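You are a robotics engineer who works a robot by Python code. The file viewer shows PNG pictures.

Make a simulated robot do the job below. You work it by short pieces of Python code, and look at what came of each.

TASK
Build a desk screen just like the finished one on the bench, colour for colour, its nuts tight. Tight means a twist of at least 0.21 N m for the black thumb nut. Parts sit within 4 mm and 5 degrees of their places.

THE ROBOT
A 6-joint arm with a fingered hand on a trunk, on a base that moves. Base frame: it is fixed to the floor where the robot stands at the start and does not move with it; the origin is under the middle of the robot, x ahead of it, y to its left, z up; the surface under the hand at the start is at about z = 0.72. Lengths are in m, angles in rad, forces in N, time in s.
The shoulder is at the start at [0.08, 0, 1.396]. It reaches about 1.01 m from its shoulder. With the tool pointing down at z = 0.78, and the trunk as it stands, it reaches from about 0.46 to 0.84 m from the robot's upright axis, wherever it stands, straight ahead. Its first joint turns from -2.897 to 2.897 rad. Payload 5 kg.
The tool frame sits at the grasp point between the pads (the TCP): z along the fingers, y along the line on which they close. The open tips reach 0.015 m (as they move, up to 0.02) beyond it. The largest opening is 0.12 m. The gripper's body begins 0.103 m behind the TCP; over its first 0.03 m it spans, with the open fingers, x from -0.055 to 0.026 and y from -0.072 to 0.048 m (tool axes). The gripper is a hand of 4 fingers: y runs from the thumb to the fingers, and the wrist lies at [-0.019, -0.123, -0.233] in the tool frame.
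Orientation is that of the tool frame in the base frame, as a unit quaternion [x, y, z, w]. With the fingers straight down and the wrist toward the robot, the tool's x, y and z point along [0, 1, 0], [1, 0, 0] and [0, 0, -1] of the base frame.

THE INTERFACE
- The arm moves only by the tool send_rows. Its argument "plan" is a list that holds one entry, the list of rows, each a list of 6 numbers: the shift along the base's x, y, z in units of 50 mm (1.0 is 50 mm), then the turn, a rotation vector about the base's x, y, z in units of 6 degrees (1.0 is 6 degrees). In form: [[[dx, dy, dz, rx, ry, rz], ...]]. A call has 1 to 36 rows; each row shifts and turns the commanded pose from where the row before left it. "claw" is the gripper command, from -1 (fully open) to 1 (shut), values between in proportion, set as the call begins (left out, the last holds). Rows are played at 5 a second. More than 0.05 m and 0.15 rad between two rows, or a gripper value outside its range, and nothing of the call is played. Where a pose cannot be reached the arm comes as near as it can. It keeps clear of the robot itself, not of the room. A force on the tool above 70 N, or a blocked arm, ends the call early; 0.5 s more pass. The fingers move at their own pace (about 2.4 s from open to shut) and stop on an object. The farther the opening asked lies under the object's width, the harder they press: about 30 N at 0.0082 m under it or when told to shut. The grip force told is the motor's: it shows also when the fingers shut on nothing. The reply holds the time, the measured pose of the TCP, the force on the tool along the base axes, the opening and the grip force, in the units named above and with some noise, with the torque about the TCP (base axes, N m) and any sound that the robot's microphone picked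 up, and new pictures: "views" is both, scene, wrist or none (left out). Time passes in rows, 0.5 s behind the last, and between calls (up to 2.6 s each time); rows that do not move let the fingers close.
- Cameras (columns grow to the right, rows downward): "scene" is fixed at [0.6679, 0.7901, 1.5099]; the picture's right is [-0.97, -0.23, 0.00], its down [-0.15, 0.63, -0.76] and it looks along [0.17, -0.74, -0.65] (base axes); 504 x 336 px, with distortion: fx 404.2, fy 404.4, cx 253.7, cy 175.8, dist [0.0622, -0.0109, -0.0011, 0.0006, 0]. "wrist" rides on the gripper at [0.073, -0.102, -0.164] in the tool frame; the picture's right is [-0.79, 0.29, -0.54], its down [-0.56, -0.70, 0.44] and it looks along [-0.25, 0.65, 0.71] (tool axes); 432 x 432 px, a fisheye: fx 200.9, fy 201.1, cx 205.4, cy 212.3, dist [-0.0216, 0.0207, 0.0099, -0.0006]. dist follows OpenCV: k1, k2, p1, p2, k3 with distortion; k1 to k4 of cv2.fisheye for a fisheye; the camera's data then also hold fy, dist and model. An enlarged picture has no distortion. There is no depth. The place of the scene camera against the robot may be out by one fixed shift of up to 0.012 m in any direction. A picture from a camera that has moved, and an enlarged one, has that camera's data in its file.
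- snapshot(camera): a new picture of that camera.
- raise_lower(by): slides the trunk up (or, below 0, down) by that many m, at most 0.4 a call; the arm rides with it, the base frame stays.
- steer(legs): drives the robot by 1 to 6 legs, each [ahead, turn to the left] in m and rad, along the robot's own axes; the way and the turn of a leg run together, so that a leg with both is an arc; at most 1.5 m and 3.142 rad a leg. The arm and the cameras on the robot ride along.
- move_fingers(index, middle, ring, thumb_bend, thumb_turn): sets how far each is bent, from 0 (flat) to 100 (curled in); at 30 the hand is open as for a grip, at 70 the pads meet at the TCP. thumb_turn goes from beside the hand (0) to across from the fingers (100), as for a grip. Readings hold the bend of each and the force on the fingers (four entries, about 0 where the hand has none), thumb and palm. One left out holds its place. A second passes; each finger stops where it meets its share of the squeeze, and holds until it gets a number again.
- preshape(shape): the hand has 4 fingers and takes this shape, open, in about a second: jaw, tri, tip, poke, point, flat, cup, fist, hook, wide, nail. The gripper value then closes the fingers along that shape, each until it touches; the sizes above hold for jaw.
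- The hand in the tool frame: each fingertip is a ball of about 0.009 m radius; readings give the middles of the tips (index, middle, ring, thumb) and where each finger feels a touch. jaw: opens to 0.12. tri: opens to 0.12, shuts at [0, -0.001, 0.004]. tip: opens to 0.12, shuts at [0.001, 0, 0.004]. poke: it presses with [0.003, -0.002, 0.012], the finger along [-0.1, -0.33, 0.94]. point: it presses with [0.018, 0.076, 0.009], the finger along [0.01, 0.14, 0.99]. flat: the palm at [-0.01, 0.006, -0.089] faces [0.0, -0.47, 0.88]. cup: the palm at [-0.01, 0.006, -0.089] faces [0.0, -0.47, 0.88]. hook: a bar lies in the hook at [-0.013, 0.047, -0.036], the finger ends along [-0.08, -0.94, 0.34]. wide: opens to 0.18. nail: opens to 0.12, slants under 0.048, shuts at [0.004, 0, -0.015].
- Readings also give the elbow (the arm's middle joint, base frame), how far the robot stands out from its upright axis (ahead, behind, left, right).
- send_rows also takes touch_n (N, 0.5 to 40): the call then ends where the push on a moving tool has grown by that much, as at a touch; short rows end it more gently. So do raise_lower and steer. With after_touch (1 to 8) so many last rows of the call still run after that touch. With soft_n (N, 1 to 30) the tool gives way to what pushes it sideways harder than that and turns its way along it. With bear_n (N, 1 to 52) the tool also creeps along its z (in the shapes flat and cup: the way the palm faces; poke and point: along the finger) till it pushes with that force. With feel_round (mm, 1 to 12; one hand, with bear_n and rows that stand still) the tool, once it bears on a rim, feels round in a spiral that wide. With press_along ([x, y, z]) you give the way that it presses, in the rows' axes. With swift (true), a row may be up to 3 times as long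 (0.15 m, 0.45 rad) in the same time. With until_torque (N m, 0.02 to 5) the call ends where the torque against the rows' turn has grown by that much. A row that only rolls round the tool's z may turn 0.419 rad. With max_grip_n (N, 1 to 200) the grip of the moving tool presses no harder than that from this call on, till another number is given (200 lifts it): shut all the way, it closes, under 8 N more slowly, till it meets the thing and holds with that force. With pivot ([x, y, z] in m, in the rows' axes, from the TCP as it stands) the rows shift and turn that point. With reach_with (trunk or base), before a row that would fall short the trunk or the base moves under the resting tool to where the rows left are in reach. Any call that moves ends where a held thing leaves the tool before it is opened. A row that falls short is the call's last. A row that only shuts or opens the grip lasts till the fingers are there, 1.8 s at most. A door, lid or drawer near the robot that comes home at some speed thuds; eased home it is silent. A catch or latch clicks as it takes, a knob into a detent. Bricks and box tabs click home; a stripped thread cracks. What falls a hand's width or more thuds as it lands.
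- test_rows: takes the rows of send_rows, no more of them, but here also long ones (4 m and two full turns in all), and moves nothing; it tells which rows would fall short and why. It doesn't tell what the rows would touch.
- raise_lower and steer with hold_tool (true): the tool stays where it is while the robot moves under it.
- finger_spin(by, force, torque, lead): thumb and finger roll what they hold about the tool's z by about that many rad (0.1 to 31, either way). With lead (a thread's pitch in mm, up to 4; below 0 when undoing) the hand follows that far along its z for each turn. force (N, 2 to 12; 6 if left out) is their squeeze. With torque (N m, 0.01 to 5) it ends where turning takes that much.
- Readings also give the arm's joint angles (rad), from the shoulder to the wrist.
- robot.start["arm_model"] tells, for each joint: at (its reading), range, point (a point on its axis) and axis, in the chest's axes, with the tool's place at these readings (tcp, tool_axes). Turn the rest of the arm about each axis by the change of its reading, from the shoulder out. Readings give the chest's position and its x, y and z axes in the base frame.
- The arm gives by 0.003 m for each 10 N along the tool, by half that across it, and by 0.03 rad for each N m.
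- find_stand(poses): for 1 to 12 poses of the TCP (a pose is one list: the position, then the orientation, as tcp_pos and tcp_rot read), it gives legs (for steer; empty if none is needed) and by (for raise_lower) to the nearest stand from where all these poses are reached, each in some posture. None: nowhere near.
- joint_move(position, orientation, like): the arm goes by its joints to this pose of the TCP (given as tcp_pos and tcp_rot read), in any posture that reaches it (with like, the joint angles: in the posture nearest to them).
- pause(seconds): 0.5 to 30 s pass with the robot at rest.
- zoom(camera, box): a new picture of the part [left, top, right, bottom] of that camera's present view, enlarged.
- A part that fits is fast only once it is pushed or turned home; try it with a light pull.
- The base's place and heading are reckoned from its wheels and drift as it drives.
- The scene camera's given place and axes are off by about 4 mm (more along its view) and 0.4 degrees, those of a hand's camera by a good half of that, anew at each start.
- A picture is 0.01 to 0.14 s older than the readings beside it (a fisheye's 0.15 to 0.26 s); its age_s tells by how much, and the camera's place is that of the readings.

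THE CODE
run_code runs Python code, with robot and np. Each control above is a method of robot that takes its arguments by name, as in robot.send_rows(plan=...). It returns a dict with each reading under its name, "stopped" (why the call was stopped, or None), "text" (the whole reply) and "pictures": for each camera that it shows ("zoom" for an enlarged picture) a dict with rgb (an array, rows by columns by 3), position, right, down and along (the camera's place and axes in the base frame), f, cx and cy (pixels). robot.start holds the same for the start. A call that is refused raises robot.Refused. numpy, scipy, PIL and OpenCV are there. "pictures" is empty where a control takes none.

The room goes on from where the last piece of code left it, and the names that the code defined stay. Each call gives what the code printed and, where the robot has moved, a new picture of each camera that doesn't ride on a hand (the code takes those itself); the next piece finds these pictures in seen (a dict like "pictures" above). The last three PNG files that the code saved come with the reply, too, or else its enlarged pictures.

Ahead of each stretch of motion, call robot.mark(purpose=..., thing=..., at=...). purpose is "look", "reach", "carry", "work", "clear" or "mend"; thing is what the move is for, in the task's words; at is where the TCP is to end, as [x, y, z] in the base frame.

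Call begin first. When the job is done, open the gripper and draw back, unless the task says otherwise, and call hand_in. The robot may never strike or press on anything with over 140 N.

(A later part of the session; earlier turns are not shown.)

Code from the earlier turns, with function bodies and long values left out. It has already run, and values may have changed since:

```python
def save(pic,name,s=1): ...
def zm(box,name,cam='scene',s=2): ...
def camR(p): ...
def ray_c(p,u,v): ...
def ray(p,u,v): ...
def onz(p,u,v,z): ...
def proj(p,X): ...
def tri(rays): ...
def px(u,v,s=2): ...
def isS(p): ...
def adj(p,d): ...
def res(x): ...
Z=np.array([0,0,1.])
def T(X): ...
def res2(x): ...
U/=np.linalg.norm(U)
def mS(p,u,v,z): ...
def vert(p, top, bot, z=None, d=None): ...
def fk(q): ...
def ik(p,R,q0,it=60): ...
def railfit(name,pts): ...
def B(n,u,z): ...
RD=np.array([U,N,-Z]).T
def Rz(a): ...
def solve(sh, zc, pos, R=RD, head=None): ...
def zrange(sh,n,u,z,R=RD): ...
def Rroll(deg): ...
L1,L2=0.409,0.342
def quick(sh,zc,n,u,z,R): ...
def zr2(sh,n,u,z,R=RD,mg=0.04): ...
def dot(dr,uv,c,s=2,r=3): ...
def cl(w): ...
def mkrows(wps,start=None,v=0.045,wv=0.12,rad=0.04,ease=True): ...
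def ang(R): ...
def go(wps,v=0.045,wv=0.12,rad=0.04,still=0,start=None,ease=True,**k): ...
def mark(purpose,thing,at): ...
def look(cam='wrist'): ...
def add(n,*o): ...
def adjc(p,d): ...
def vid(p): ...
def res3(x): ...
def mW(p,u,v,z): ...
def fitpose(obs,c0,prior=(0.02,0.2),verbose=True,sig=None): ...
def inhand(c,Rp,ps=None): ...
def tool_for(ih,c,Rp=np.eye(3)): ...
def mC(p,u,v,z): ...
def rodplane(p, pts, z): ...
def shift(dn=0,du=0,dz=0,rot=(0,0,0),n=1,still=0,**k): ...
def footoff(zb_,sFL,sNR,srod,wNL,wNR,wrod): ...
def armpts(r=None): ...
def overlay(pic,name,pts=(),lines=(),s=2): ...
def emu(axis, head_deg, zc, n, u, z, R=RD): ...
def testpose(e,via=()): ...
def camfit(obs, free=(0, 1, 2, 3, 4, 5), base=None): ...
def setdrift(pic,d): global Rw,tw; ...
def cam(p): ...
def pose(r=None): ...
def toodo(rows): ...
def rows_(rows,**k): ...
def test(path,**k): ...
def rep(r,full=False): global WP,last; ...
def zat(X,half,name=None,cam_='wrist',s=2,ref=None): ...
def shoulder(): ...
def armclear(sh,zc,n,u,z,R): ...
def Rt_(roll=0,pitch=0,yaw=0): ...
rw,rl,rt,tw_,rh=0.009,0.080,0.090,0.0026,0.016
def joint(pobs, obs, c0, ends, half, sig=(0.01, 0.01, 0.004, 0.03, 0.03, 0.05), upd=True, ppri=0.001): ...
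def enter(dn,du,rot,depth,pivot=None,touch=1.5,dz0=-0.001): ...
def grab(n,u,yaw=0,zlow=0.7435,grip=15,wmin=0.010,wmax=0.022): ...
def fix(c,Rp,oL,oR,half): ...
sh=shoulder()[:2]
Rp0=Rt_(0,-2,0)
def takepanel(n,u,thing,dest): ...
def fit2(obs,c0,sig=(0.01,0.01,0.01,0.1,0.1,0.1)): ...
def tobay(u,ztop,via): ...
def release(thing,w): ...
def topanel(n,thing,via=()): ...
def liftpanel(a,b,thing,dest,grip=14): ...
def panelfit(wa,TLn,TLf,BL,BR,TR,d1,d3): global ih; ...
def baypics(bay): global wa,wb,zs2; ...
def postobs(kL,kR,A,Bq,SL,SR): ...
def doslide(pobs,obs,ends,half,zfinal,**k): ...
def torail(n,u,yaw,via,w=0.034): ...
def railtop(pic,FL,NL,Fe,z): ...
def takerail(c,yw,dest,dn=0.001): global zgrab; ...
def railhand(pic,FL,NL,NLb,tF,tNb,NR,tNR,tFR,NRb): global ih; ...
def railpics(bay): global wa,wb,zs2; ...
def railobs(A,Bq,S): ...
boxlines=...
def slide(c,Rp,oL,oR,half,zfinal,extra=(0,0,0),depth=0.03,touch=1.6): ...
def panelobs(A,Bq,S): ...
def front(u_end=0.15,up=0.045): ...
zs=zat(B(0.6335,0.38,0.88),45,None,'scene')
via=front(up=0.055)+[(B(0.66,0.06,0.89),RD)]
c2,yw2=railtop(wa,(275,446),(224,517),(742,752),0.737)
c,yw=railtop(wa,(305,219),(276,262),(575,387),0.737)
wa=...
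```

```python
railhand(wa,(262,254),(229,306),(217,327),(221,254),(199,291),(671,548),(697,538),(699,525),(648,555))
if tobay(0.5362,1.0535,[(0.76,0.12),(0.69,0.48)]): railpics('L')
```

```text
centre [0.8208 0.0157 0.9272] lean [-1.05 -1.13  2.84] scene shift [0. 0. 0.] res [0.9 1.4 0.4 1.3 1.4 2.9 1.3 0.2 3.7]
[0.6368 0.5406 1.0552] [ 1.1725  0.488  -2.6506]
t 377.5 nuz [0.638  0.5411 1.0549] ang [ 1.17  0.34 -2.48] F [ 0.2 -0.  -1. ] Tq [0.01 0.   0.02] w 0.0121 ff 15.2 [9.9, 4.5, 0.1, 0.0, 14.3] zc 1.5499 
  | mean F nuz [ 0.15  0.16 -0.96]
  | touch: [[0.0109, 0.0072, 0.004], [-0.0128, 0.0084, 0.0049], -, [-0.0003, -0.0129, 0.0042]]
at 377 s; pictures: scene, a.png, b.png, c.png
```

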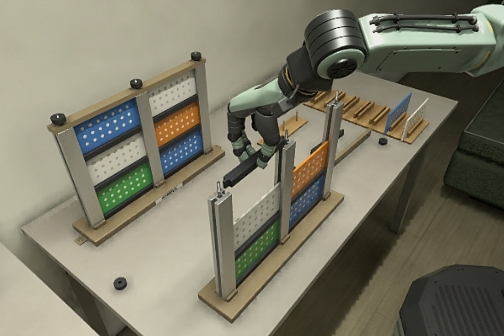

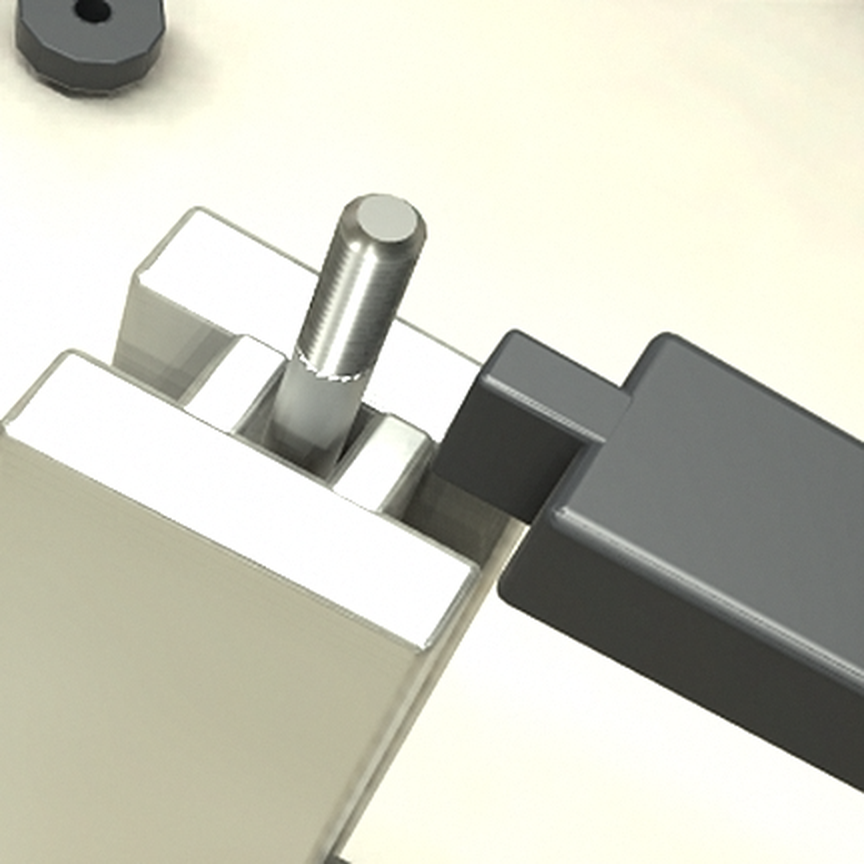

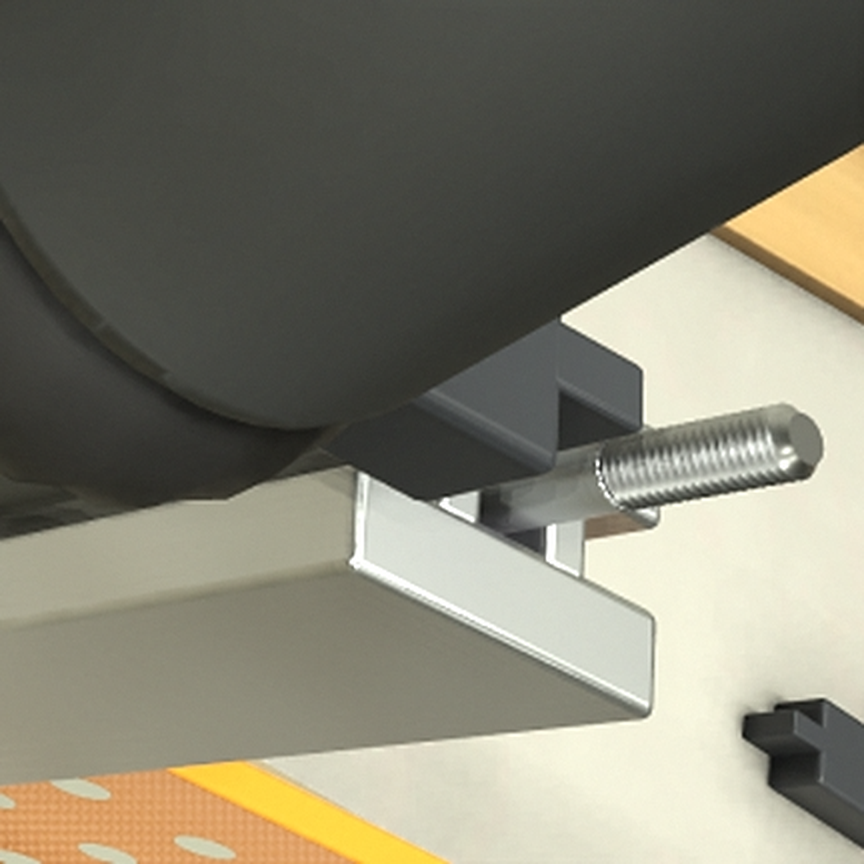

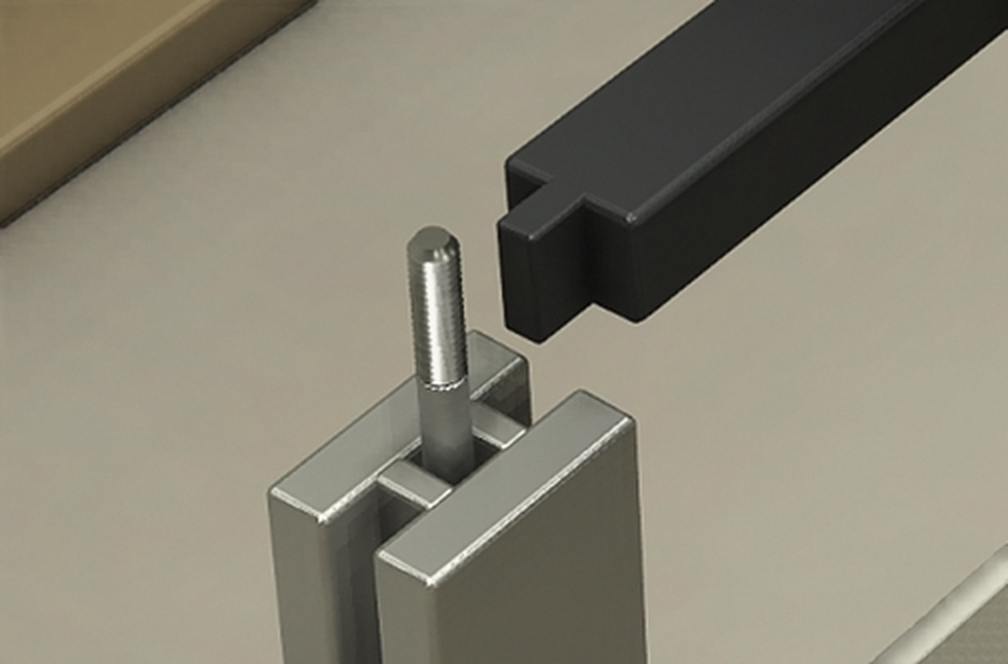

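```python
pobs=postobs(1,2,[(197,205),(134,277),(69,348),(0,428),(425,651),(480,569)],[None,(351,566),(652,718),(656,615)],[(268,488),(431,588),(636,420),(583,389)],[])
obs=railobs([(553,515),(496,596),(666,330),(433,473),(514,327),(481,378)],[(555,468),None,(643,369),(421,501),None],[(632,222),(638,323),(505,160),(539,345),(498,222)])
print(doslide(pobs,obs,(1,2),rh,0.9485,depth=0.024))
zs=zat(B(0.6335,0.53,0.93),40,None,'scene')
overlay(zs,'a.png',lines=boxlines((0.6335,0.5362,0.9485),0.009,0.08,0.016,(255,0,255)))
```

```text
part [0.6331 0.5353 1.0558] lean [0.77 1.73 0.63] cam [-0.0001 -0.001   0.0015] [0.04 0.06 0.09] maxres [1.4 2.  1.7 1.9 0.8 1.3 0.9 2.  2.2 1.7 1.  2.3 1.6 1.  0.9 0.4 0.3 1.2 0.5 1.  0.3 1.  1.1 1.1 1.1 0.5 0.3]
{1: (array([0.6333, 0.6359]), -0.4), 2: (array([0.6333, 0.4362]), 1.2)}
left end off [-0.0016 -0.0004  0.0112] right end off [ 0.0005 -0.0007  0.0089]
t 380.0 nuz [0.6379 0.5417 1.0316] ang [ 0.31 -1.42 -3.3 ] F [-0.   0.8 -0.4] Tq [ 0.02  0.01 -0.01] w 0.0122 ff 14.7 [10.9, 4.5, 0.1, 0.0, 15.4] zc 1.5499 
  | touch: [[0.0105, 0.0063, 0.0046], [-0.0114, 0.0074, 0.0051], -, [0.0002, -0.0129, 0.0046]]
t 381.5 nuz [0.6368 0.5415 0.9576] ang [ 0.31 -1.42 -3.3 ] F [ 0.3  0.9 -0.1] Tq [-0.01 -0.03  0.  ] w 0.0122 ff 15.0 [10.9, 4.4, 0.1, 0.1, 15.2] zc 1.476 
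  | touch: [[0.0108, 0.0064, 0.0049], [-0.0119, 0.0086, 0.0051], -, [-0.0002, -0.0131, 0.0038]]
t 383.1 nuz [0.6376 0.5411 0.9484] ang [ 0.31 -1.42 -3.3 ] F [ 0.  -0.5  0.3] Tq [-0.01 -0.03 -0.01] w 0.012 ff 14.9 [10.8, 4.2, 0.0, 0.1, 14.9] zc 1.4759 STOP
  | touch: [[0.0114, 0.0057, 0.0047], [-0.0108, 0.0083, 0.0046], -, [-0.0004, -0.0127, 0.0036]]
  | stopped in row 6: the force on the tool changed by as much as was asked; the commanded pose now lies on the row's line, as far along as the tool got
went 0.10649999999999993 of 0.10732556532263271
True
at 383 s; pictures: scene, a.png
```

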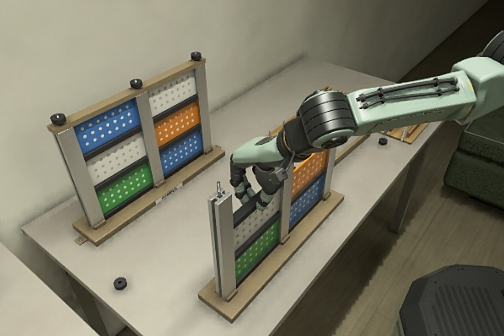

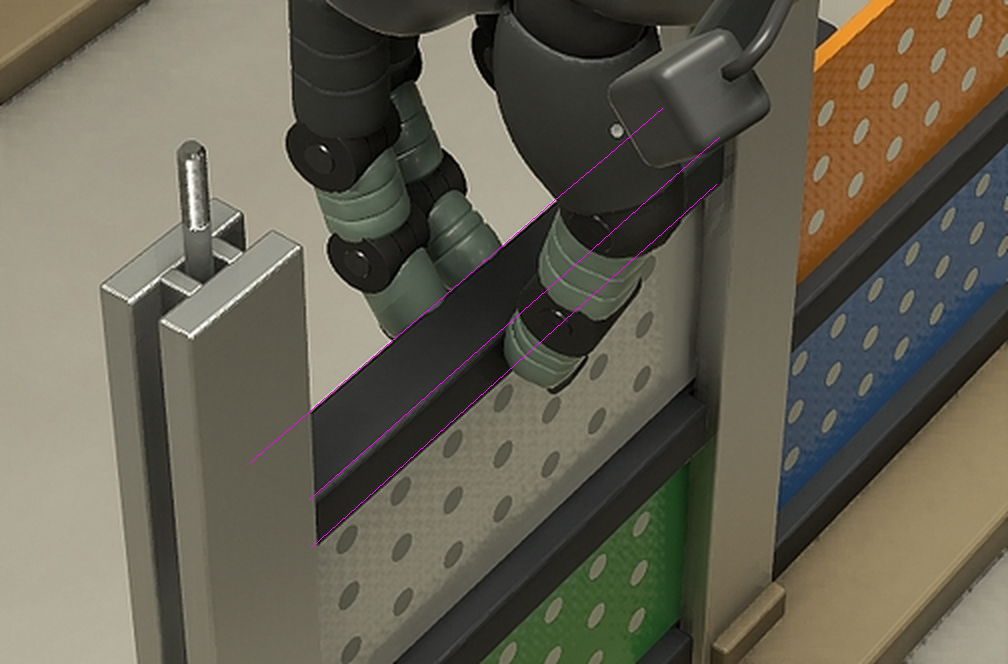

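```python
print(zr2(sh,0.7585,-0.004,0.734,Rt_(0,-0.7,-4.8)), L1+L2)
release('rail',0.032)
via=front(up=0.05)+[(B(0.66,0.05,0.89),RD)]
print([T(v[0]) for v in via])
if torail(0.7585,-0.004,-4.8,via,w=0.032):
    wa=zat(B(0.7585,0.005,0.737),100,'a.png')
```

```text
(1.0, 1.53) 0.751
t 384.8 nuz [0.6377 0.5411 0.9482] ang [ 0.31 -1.42 -3.4 ] F [ 0.3 -0.4  0. ] Tq [-0.03 -0.01  0.01] w 0.0331 ff 0.1 [0.0, 0.0, 0.0, 0.1, 0.0] zc 1.4759 
  | mean F nuz [-0.07 -0.02  0.23]
[array([0.6377, 0.5411, 0.9982]), array([0.545 , 0.5361, 1.0102]), array([0.545, 0.15 , 0.92 ]), array([0.66, 0.05, 0.89])]
t 390.1 nuz [ 0.7571 -0.0038  0.7684] ang [-0.12 -0.61 -4.64] F [-1.  -0.2 -0.1] Tq [0.02 0.02 0.  ] w 0.0331 ff 0.0 [0.1, 0.1, 0.1, 0.1, 0.0] zc 1.4759 
  | mean F nuz [ 0.07  0.06 -0.1 ]
at 390 s; pictures: scene, a.png
```

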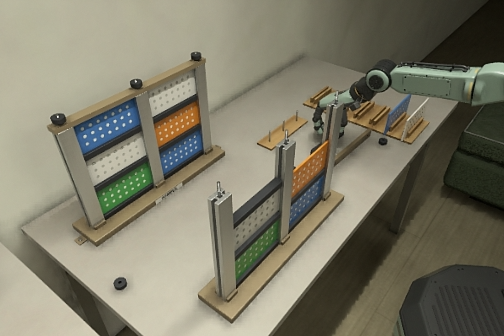

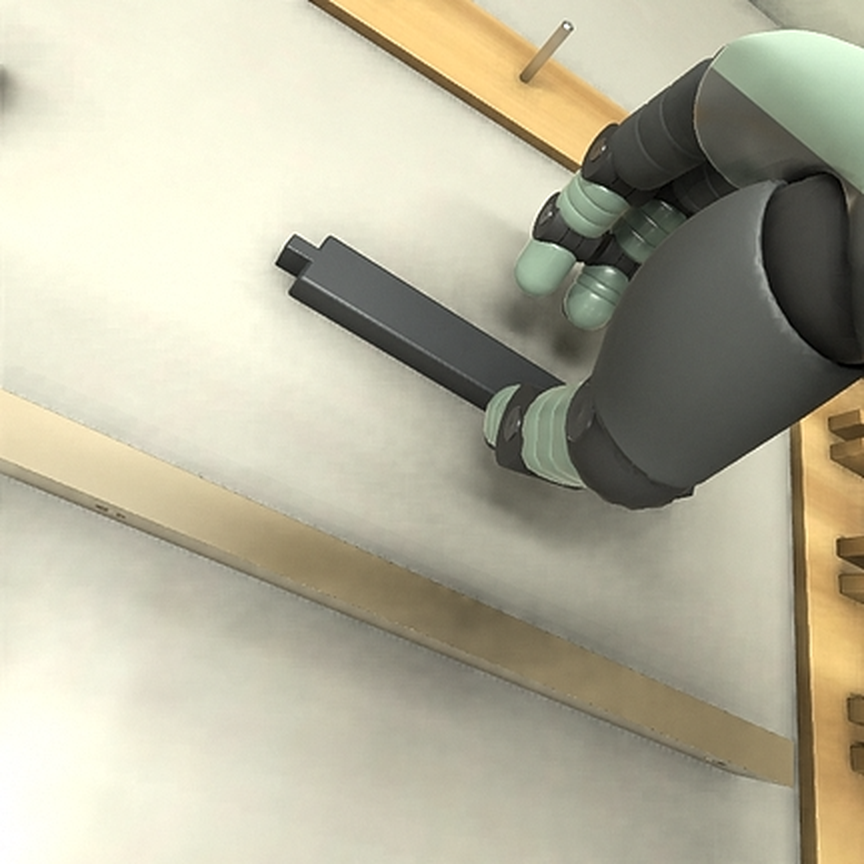

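```python
c,yw=railtop(wa,(331,236),(305,273),(562,381),0.737)
c=(c+c2)/2;yw=(yw+yw2)/2
if abs(c[0]-0.7575)<0.004 and abs(c[1]+0.009)<0.008:
    if takerail(c,yw,B(0.6338,0.3362,1.0535)):
        wa=zat(pose()[0]+U*0.01,100,'a.png')
```

```text
rail [ 0.7569 -0.0089  0.737 ] yaw -4.67 width 0.0165
t 391.1 nuz [ 0.7595 -0.0047  0.7434] ang [-0.12 -0.61 -4.64] F [-0.4 -0.1  0.1] Tq [0.03 0.01 0.  ] w 0.0331 ff 0.1 [0.1, 0.1, 0.0, 0.0, 0.0] zc 1.476 
t 392.8 nuz [ 0.7602 -0.0035  0.736 ] ang [-0.12 -0.61 -4.64] F [0.1 0.2 1. ] Tq [ 0.01 -0.    0.01] w 0.0334 ff 0.1 [0.0, 0.0, 0.0, 0.0, 0.3] zc 1.4759 STOP
  | touch: [-, -, -, [0.0047, -0.03, 0.015]]
  | stopped in row 6: the force on the tool changed by as much as was asked; the commanded pose now lies on the row's line, as far along as the tool got
t 394.7 nuz [ 0.76   -0.0039  0.7352] ang [-0.12 -0.61 -4.64] F [ 0.7 -0.6 -0.8] Tq [-0.05  0.03  0.  ] w 0.0184 ff 14.6 [7.0, 6.0, 0.0, 0.0, 12.9] zc 1.4759 
  | touch: [[0.012, 0.0115, 0.0038], [-0.0107, 0.01, 0.004], -, [0.0008, -0.0092, 0.003]]
t 395.8 nuz [ 0.7604 -0.0029  0.7846] ang [-0.12 -0.61 -4.64] F [-0.3  0.4 -0.8] Tq [-0.04 -0.02 -0.02] w 0.0184 ff 14.8 [6.8, 5.9, 0.0, 0.0, 12.8] zc 1.4759 
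  | touch: [[0.0113, 0.0111, 0.0044], [-0.0117, 0.0098, 0.0045], -, [0.0004, -0.0094, 0.0029]]
t 397.3 nuz [ 0.7602 -0.0036  0.858 ] ang [-0.12 -0.61 -4.64] F [-0.1 -0.3 -0.9] Tq [ 0.   -0.01  0.01] w 0.0184 ff 14.3 [6.9, 6.0, 0.0, 0.0, 12.9] zc 1.5504 
  | touch: [[0.0118, 0.011, 0.0039], [-0.0111, 0.0098, 0.0043], -, [-0.0007, -0.009, 0.0025]]
t 397.8 nuz [ 0.7602 -0.0035  0.8585] ang [-0.12 -0.61 -4.64] F [ 0.3  0.5 -0.5] Tq [-0.03 -0.   -0.01] w 0.0184 ff 14.7 [7.0, 6.0, 0.0, 0.1, 12.9] zc 1.5504 
  | mean F nuz [ 0.22  0.19 -0.78]
  | touch: [[0.0125, 0.0108, 0.0039], [-0.0119, 0.0102, 0.0043], -, [-0.0001, -0.0091, 0.0033]]
at 398 s; pictures: scene, a.png
```

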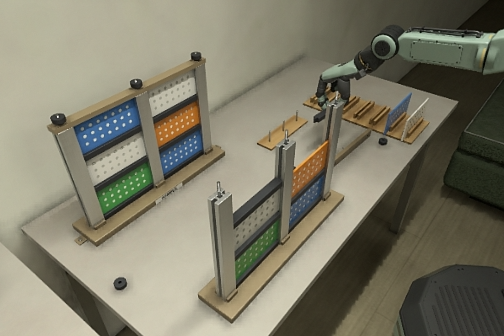

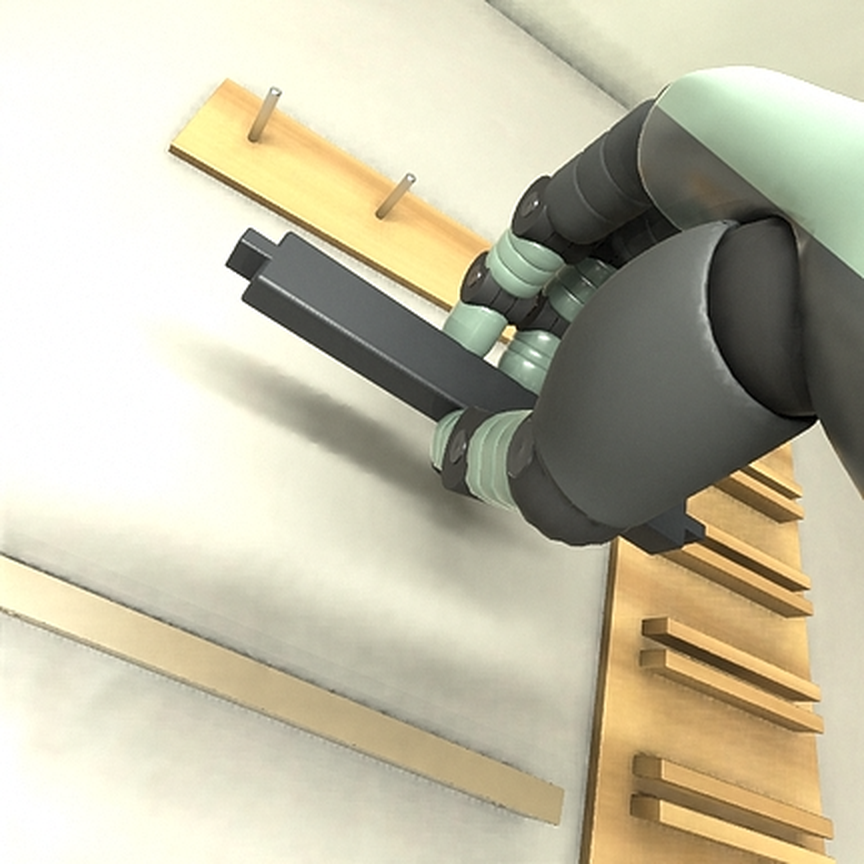

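```python
railhand(wa,(289,231),(257,280),(242,300),(250,227),(225,265),(681,546),(704,539),(706,526),(650,555))
if tobay(0.3362,1.0535,[(0.73,0.06)]): railpics('R')
```

```text
centre [ 0.7595 -0.0096  0.8592] lean [ 0.12 -0.47 -4.77] scene shift [0. 0. 0.] res [1.2 1.9 0.6 1.  1.  0.8 1.2 0.2 1.7]
[0.6339 0.3423 1.0528] [-0.2298 -0.1456  0.13  ]
t 401.9 nuz [0.6343 0.3435 1.0542] ang [-0.03 -0.25 -0.16] F [ 0.1  0.3 -0.3] Tq [-0.01  0.02  0.  ] w 0.0181 ff 15.4 [6.1, 6.5, 0.0, 0.0, 12.7] zc 1.5504 
  | mean F nuz [ 0.22  0.2  -0.54]
  | touch: [[0.0123, 0.0095, 0.0035], [-0.0108, 0.0103, 0.0034], -, [0.0003, -0.0098, 0.0026]]
at 402 s; pictures: scene, a.png, b.png, c.png
```

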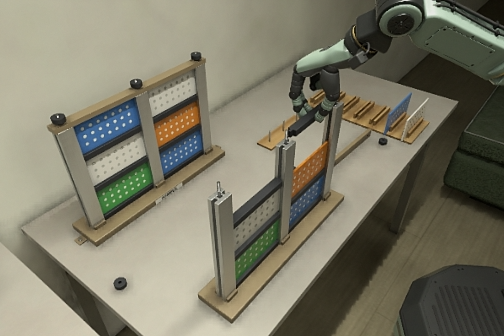

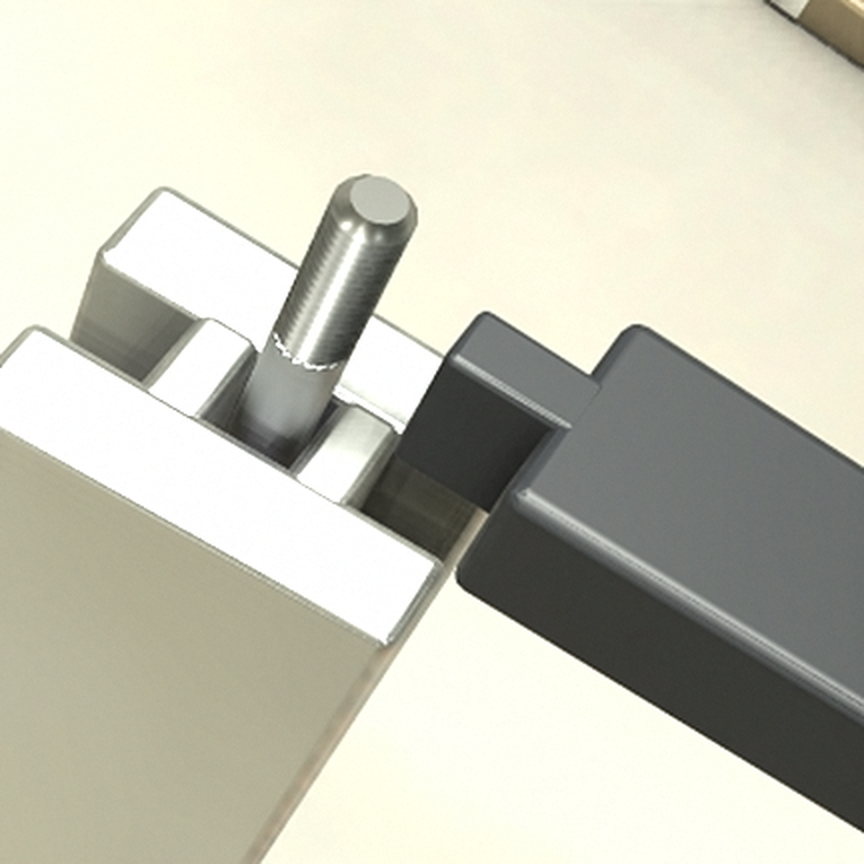

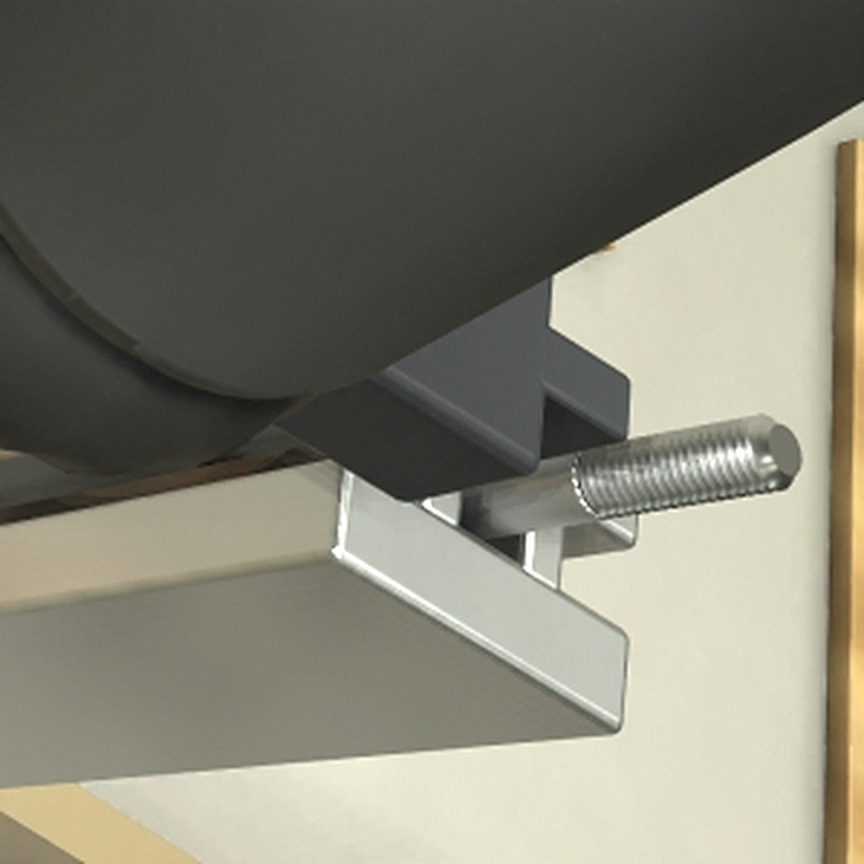

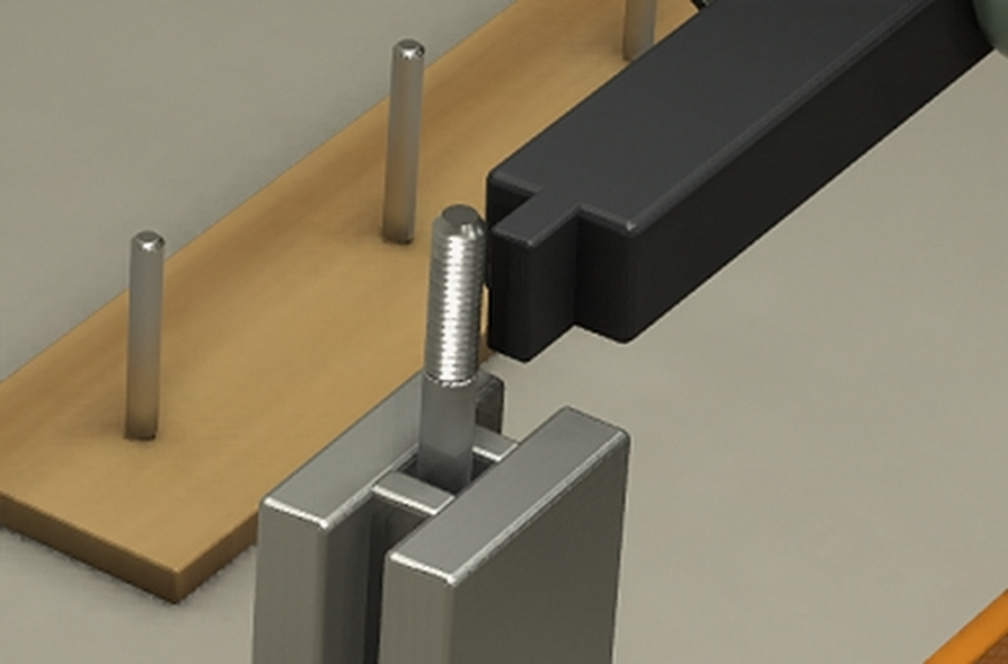

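```python
pobs=postobs(2,3,[(163,185),(100,254),(35,324),None,(386,648),(443,565)],[(341,462),(333,554),(622,735),(629,634)],[(260,502),(452,586),(631,434),(568,405)],[])
obs=railobs([(517,497),(454,579),(637,322),(396,455),(486,310),(450,357)],[(538,472),None,(631,376),(404,503),None],[(634,232),(627,345),(487,176),(526,363),(493,230)])
print(doslide(pobs,obs,(2,3),rh,0.9485,depth=0.024))
zs=zat(B(0.6335,0.40,0.93),40,None,'scene')
overlay(zs,'a.png',lines=boxlines((0.6335,0.5362,0.9485),0.009,0.08,0.016,(255,0,255))+boxlines((0.6335,0.3362,0.9485),0.009,0.08,0.016,(255,0,255)))
```

```text
part [0.6329 0.3369 1.0555] lean [-0.52  1.4  -0.22] cam [ 0.0002 -0.0027  0.0006] [0.07 0.   0.18] maxres [1.5 1.8 1.5 1.7 0.8 1.2 1.7 2.6 2.4 2.3 1.1 2.9 2.5 0.9 0.5 0.4 0.7 0.8 0.8 1.1 0.8 1.1 1.  1.  0.9 0.1 0.7]
{2: (array([0.6331, 0.4365]), 0.6), 3: (array([0.6333, 0.236 ]), -0.3)}
left end off [-0.0004  0.0003  0.0089] right end off [-0.0012  0.0008  0.0105]
t 404.2 nuz [0.6339 0.3416 1.0299] ang [ 0.25 -1.52  0.1 ] F [ 0.8  0.  -0.5] Tq [-0.01  0.04  0.03] w 0.0181 ff 14.6 [6.2, 6.7, 0.1, 0.1, 12.7] zc 1.5504 
  | touch: [[0.0116, 0.0089, 0.0041], [-0.0109, 0.0098, 0.0042], -, [0.0003, -0.0101, 0.0025]]
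t 405.7 nuz [0.6356 0.3406 0.9564] ang [ 0.25 -1.52  0.1 ] F [-0.1  1.5  0. ] Tq [0.   0.02 0.02] w 0.0181 ff 15.0 [6.2, 6.9, 0.0, 0.1, 13.1] zc 1.478 
  | touch: [[0.0126, 0.0096, 0.0043], [-0.0108, 0.0102, 0.0042], -, [-0.0003, -0.0096, 0.0028]]
t 407.4 nuz [0.6347 0.3413 0.9484] ang [ 0.25 -1.52  0.1 ] F [-0.4 -0.6  0.5] Tq [ 0.03 -0.02 -0.02] w 0.0177 ff 15.3 [6.3, 7.1, 0.0, 0.0, 13.7] zc 1.478 STOP
  | touch: [[0.0121, 0.0108, 0.0037], [-0.0105, 0.0103, 0.0045], -, [-0.0006, -0.0102, 0.0029]]
  | stopped in row 6: the force on the tool changed by as much as was asked; the commanded pose now lies on the row's line, as far along as the tool got
went 0.1058 of 0.1070349797046134
True
at 407 s; pictures: scene, a.png
```

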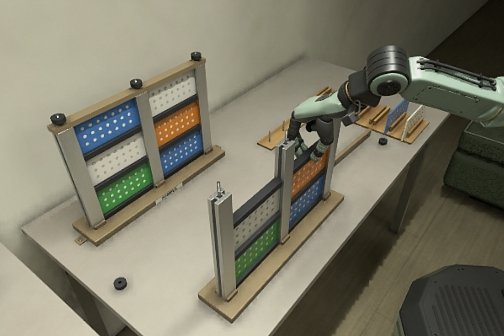

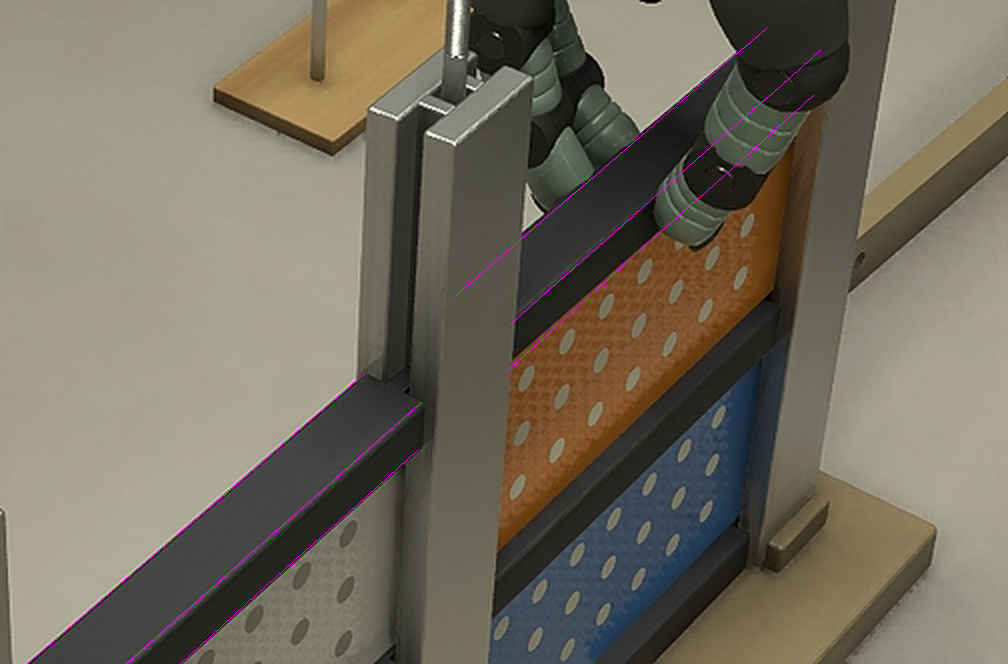

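```python
print(zr2(sh,0.631,-0.251,0.79,Rp0),zr2(sh,0.5715,-0.251,0.79,Rp0))
release('rail',0.032)
via=front(up=0.05)
print([T(v[0]) for v in via])
if topanel(0.631,'blue panel',via):
    wa=zat(B(0.631,-0.23,0.80),90,'a.png')
zs=zat(B(0.6335,0.38,0.93),40,None,'scene')
overlay(zs,'b.png',lines=boxlines((0.6335,0.5362,0.9485),0.009,0.08,0.016,(255,0,255))+boxlines((0.6335,0.3362,0.9485),0.009,0.08,0.016,(255,0,255)))
```

```text
(1.1, 1.55) (1.13, 1.55)
t 408.9 nuz [0.6348 0.3413 0.9482] ang [ 0.25 -1.52  0.1 ] F [-1.3 -0.6  0.7] Tq [-0.04  0.04 -0.01] w 0.0343 ff 0.1 [0.0, 0.0, 0.0, 0.0, 0.1] zc 1.478 
  | mean F nuz [ 0.02 -0.18  0.76]
[array([0.6348, 0.3413, 0.9982]), array([0.545 , 0.3363, 1.0102]), array([0.545, 0.15 , 0.92 ])]
t 413.6 nuz [ 0.6287 -0.2523  0.8361] ang [ 0.16 -1.87  0.35] F [-1.   0.2  0.3] Tq [ 0.02 -0.    0.03] w 0.022 ff 0.2 [0.1, 0.1, 0.1, 0.0, 0.0] zc 1.478 
  | mean F nuz [ 0.18 -0.03 -0.53]
at 414 s; pictures: scene, a.png, b.png
```

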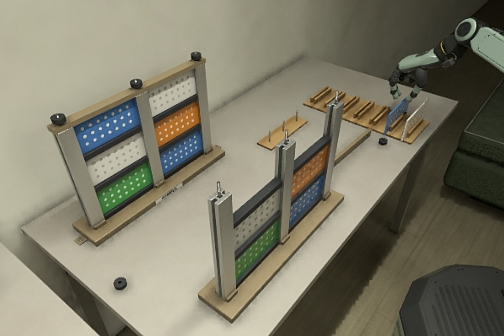

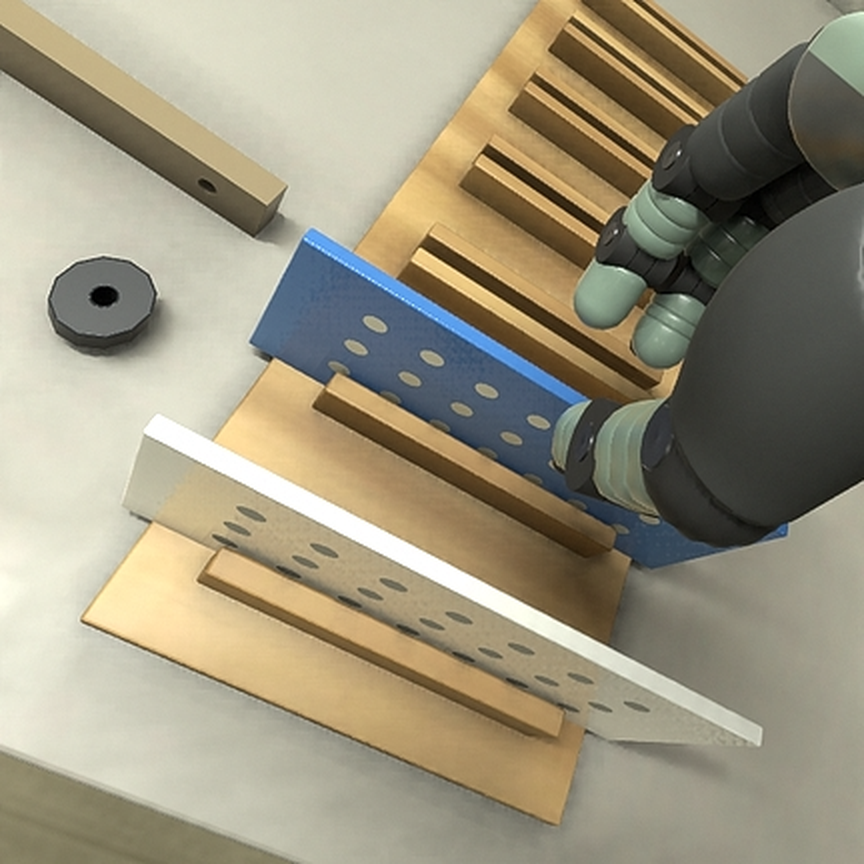

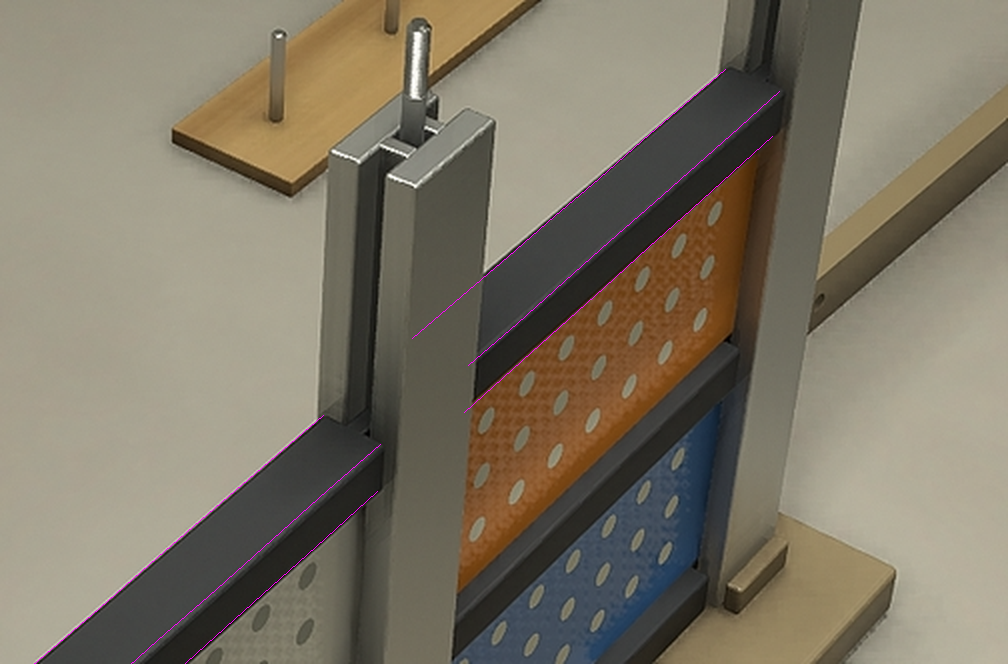

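```python
a,b=mC(wa,309,233,0.8092),mC(wa,788,530,0.8092);print(a,b,np.linalg.norm(a-b))
aw,bw=mC(wa,152,422,0.8092),mC(wa,762,738,0.8092);print(aw,bw,np.linalg.norm(aw-bw))
print('nutC',mC(wa,103,295,0.737),'bar end',mC(wa,288,187,0.747),mC(wa,270,206,0.747),mC(wa,256,237,0.721))
if abs(np.linalg.norm(a-b)-0.178)<0.004 and abs((a[0]+b[0])/2-0.631)<0.004:
    if liftpanel(a,b,'blue panel',B(0.6338,0.5362,1.10)):
        wa=zat(pose()[0]-Z*0.02,110,'a.png')
```

```text
[ 0.63   -0.1639  0.8092] [ 0.6298 -0.3412  0.8092] 0.17728218157514747
[ 0.5706 -0.1636  0.8092] [ 0.5703 -0.3411  0.8092] 0.1775194893383921
nutC [ 0.6155 -0.1211  0.737 ] bar end [ 0.6781 -0.1418  0.747 ] [ 0.6674 -0.1416  0.747 ] [ 0.6682 -0.1412  0.721 ]
t 414.7 nuz [ 0.6326 -0.2524  0.7947] ang [ 0.23 -1.78  0.35] F [-0.4 -0.1 -0.7] Tq [-0.01  0.    0.02] w 0.022 ff 0.0 [0.0, 0.0, 0.1, 0.0, 0.0] zc 1.478 
t 416.6 nuz [ 0.6323 -0.2524  0.7949] ang [ 0.01 -1.91  0.35] F [ 0.  -0.5 -0.4] Tq [-0.   -0.01  0.01] w 0.0 ff 12.0 [4.8, 7.2, 0.0, 0.0, 11.9] zc 1.478 
  | mean F nuz [0.13 0.08 0.11]
  | touch: [[0.0115, 0.0018, 0.004], [-0.0101, 0.001, 0.0052], -, [-0.0002, -0.0041, 0.0043]]
[[0.012, 0.0071, 0.0051], [-0.0094, 0.0075, 0.0056], [-0.0326, -0.0081, -0.0726], [0.0015, -0.0108, 0.003]]
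t 417.7 nuz [ 0.6317 -0.2523  0.8335] ang [ 0.01 -1.91  0.26] F [-0.3  0.6 -1.1] Tq [ 0.   -0.01  0.01] w 0.0 ff 11.5 [5.0, 6.7, 0.0, 0.1, 11.6] zc 1.4779 
  | touch: [[0.0111, 0.0014, 0.0038], [-0.0097, 0.0012, 0.0056], -, [-0.0003, -0.0042, 0.0036]]
t 419.1 nuz [ 0.6313 -0.2525  0.9057] ang [ 0.01 -1.91  0.35] F [-0.3  1.1  0.5] Tq [-0.03 -0.    0.  ] w 0.0002 ff 11.9 [5.7, 6.5, 0.0, 0.1, 12.1] zc 1.5489 
  | touch: [[0.0119, 0.0015, 0.004], [-0.0117, 0.0016, 0.0042], -, [-0.0001, -0.0036, 0.004]]
t 419.6 nuz [ 0.6311 -0.2525  0.906 ] ang [ 0.01 -1.91  0.35] F [ 0.5  0.  -0.7] Tq [ 0.02  0.01 -0.01] w 0.0002 ff 12.3 [5.5, 6.5, 0.0, 0.1, 12.1] zc 1.5489 
  | mean F nuz [-0.22 -0.12 -1.09]
  | touch: [[0.0114, 0.0021, 0.0041], [-0.0111, 0.0004, 0.0035], -, [-0.0002, -0.0039, 0.0044]]
at 420 s; pictures: scene, a.png
```

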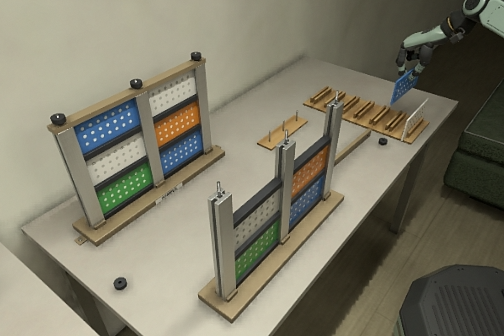

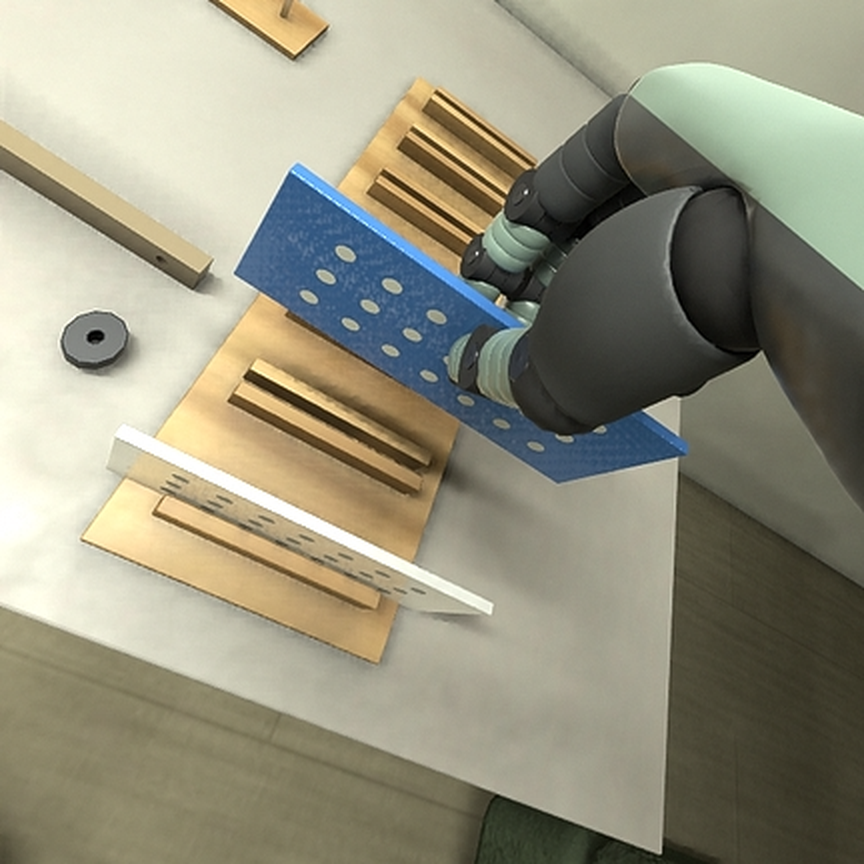

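```python
panelfit(wa,(292,171),(297,163),(234,272),(558,483),(688,455),(345,253),(309,297))
if tobay(0.5362,1.117,[(0.67,0.05),(0.66,0.46)]): baypics('L')
```

```text
centre [ 0.6294 -0.2531  0.9213] lean [ 0.39 -0.25 -2.56] scene shift [0. 0. 0.] res [1.  0.8 1.2 0.7 0.4 0.2 1. ]
[0.6354 0.5368 1.1017] [-0.3445 -1.6546  2.9226]
t 425.3 nuz [0.6378 0.5386 1.1045] ang [-0.25 -1.88  2.83] F [-0.8 -0.5 -1. ] Tq [-0.    0.03  0.01] w 0.0003 ff 11.5 [5.2, 6.0, 0.0, 0.0, 11.3] zc 1.5482 
  | mean F nuz [-0.24  0.06 -1.01]
  | touch: [[0.0121, 0.002, 0.0036], [-0.0107, 0.001, 0.0036], -, [-0.0002, -0.0049, 0.003]]
at 425 s; pictures: scene, a.png, b.png, c.png
```

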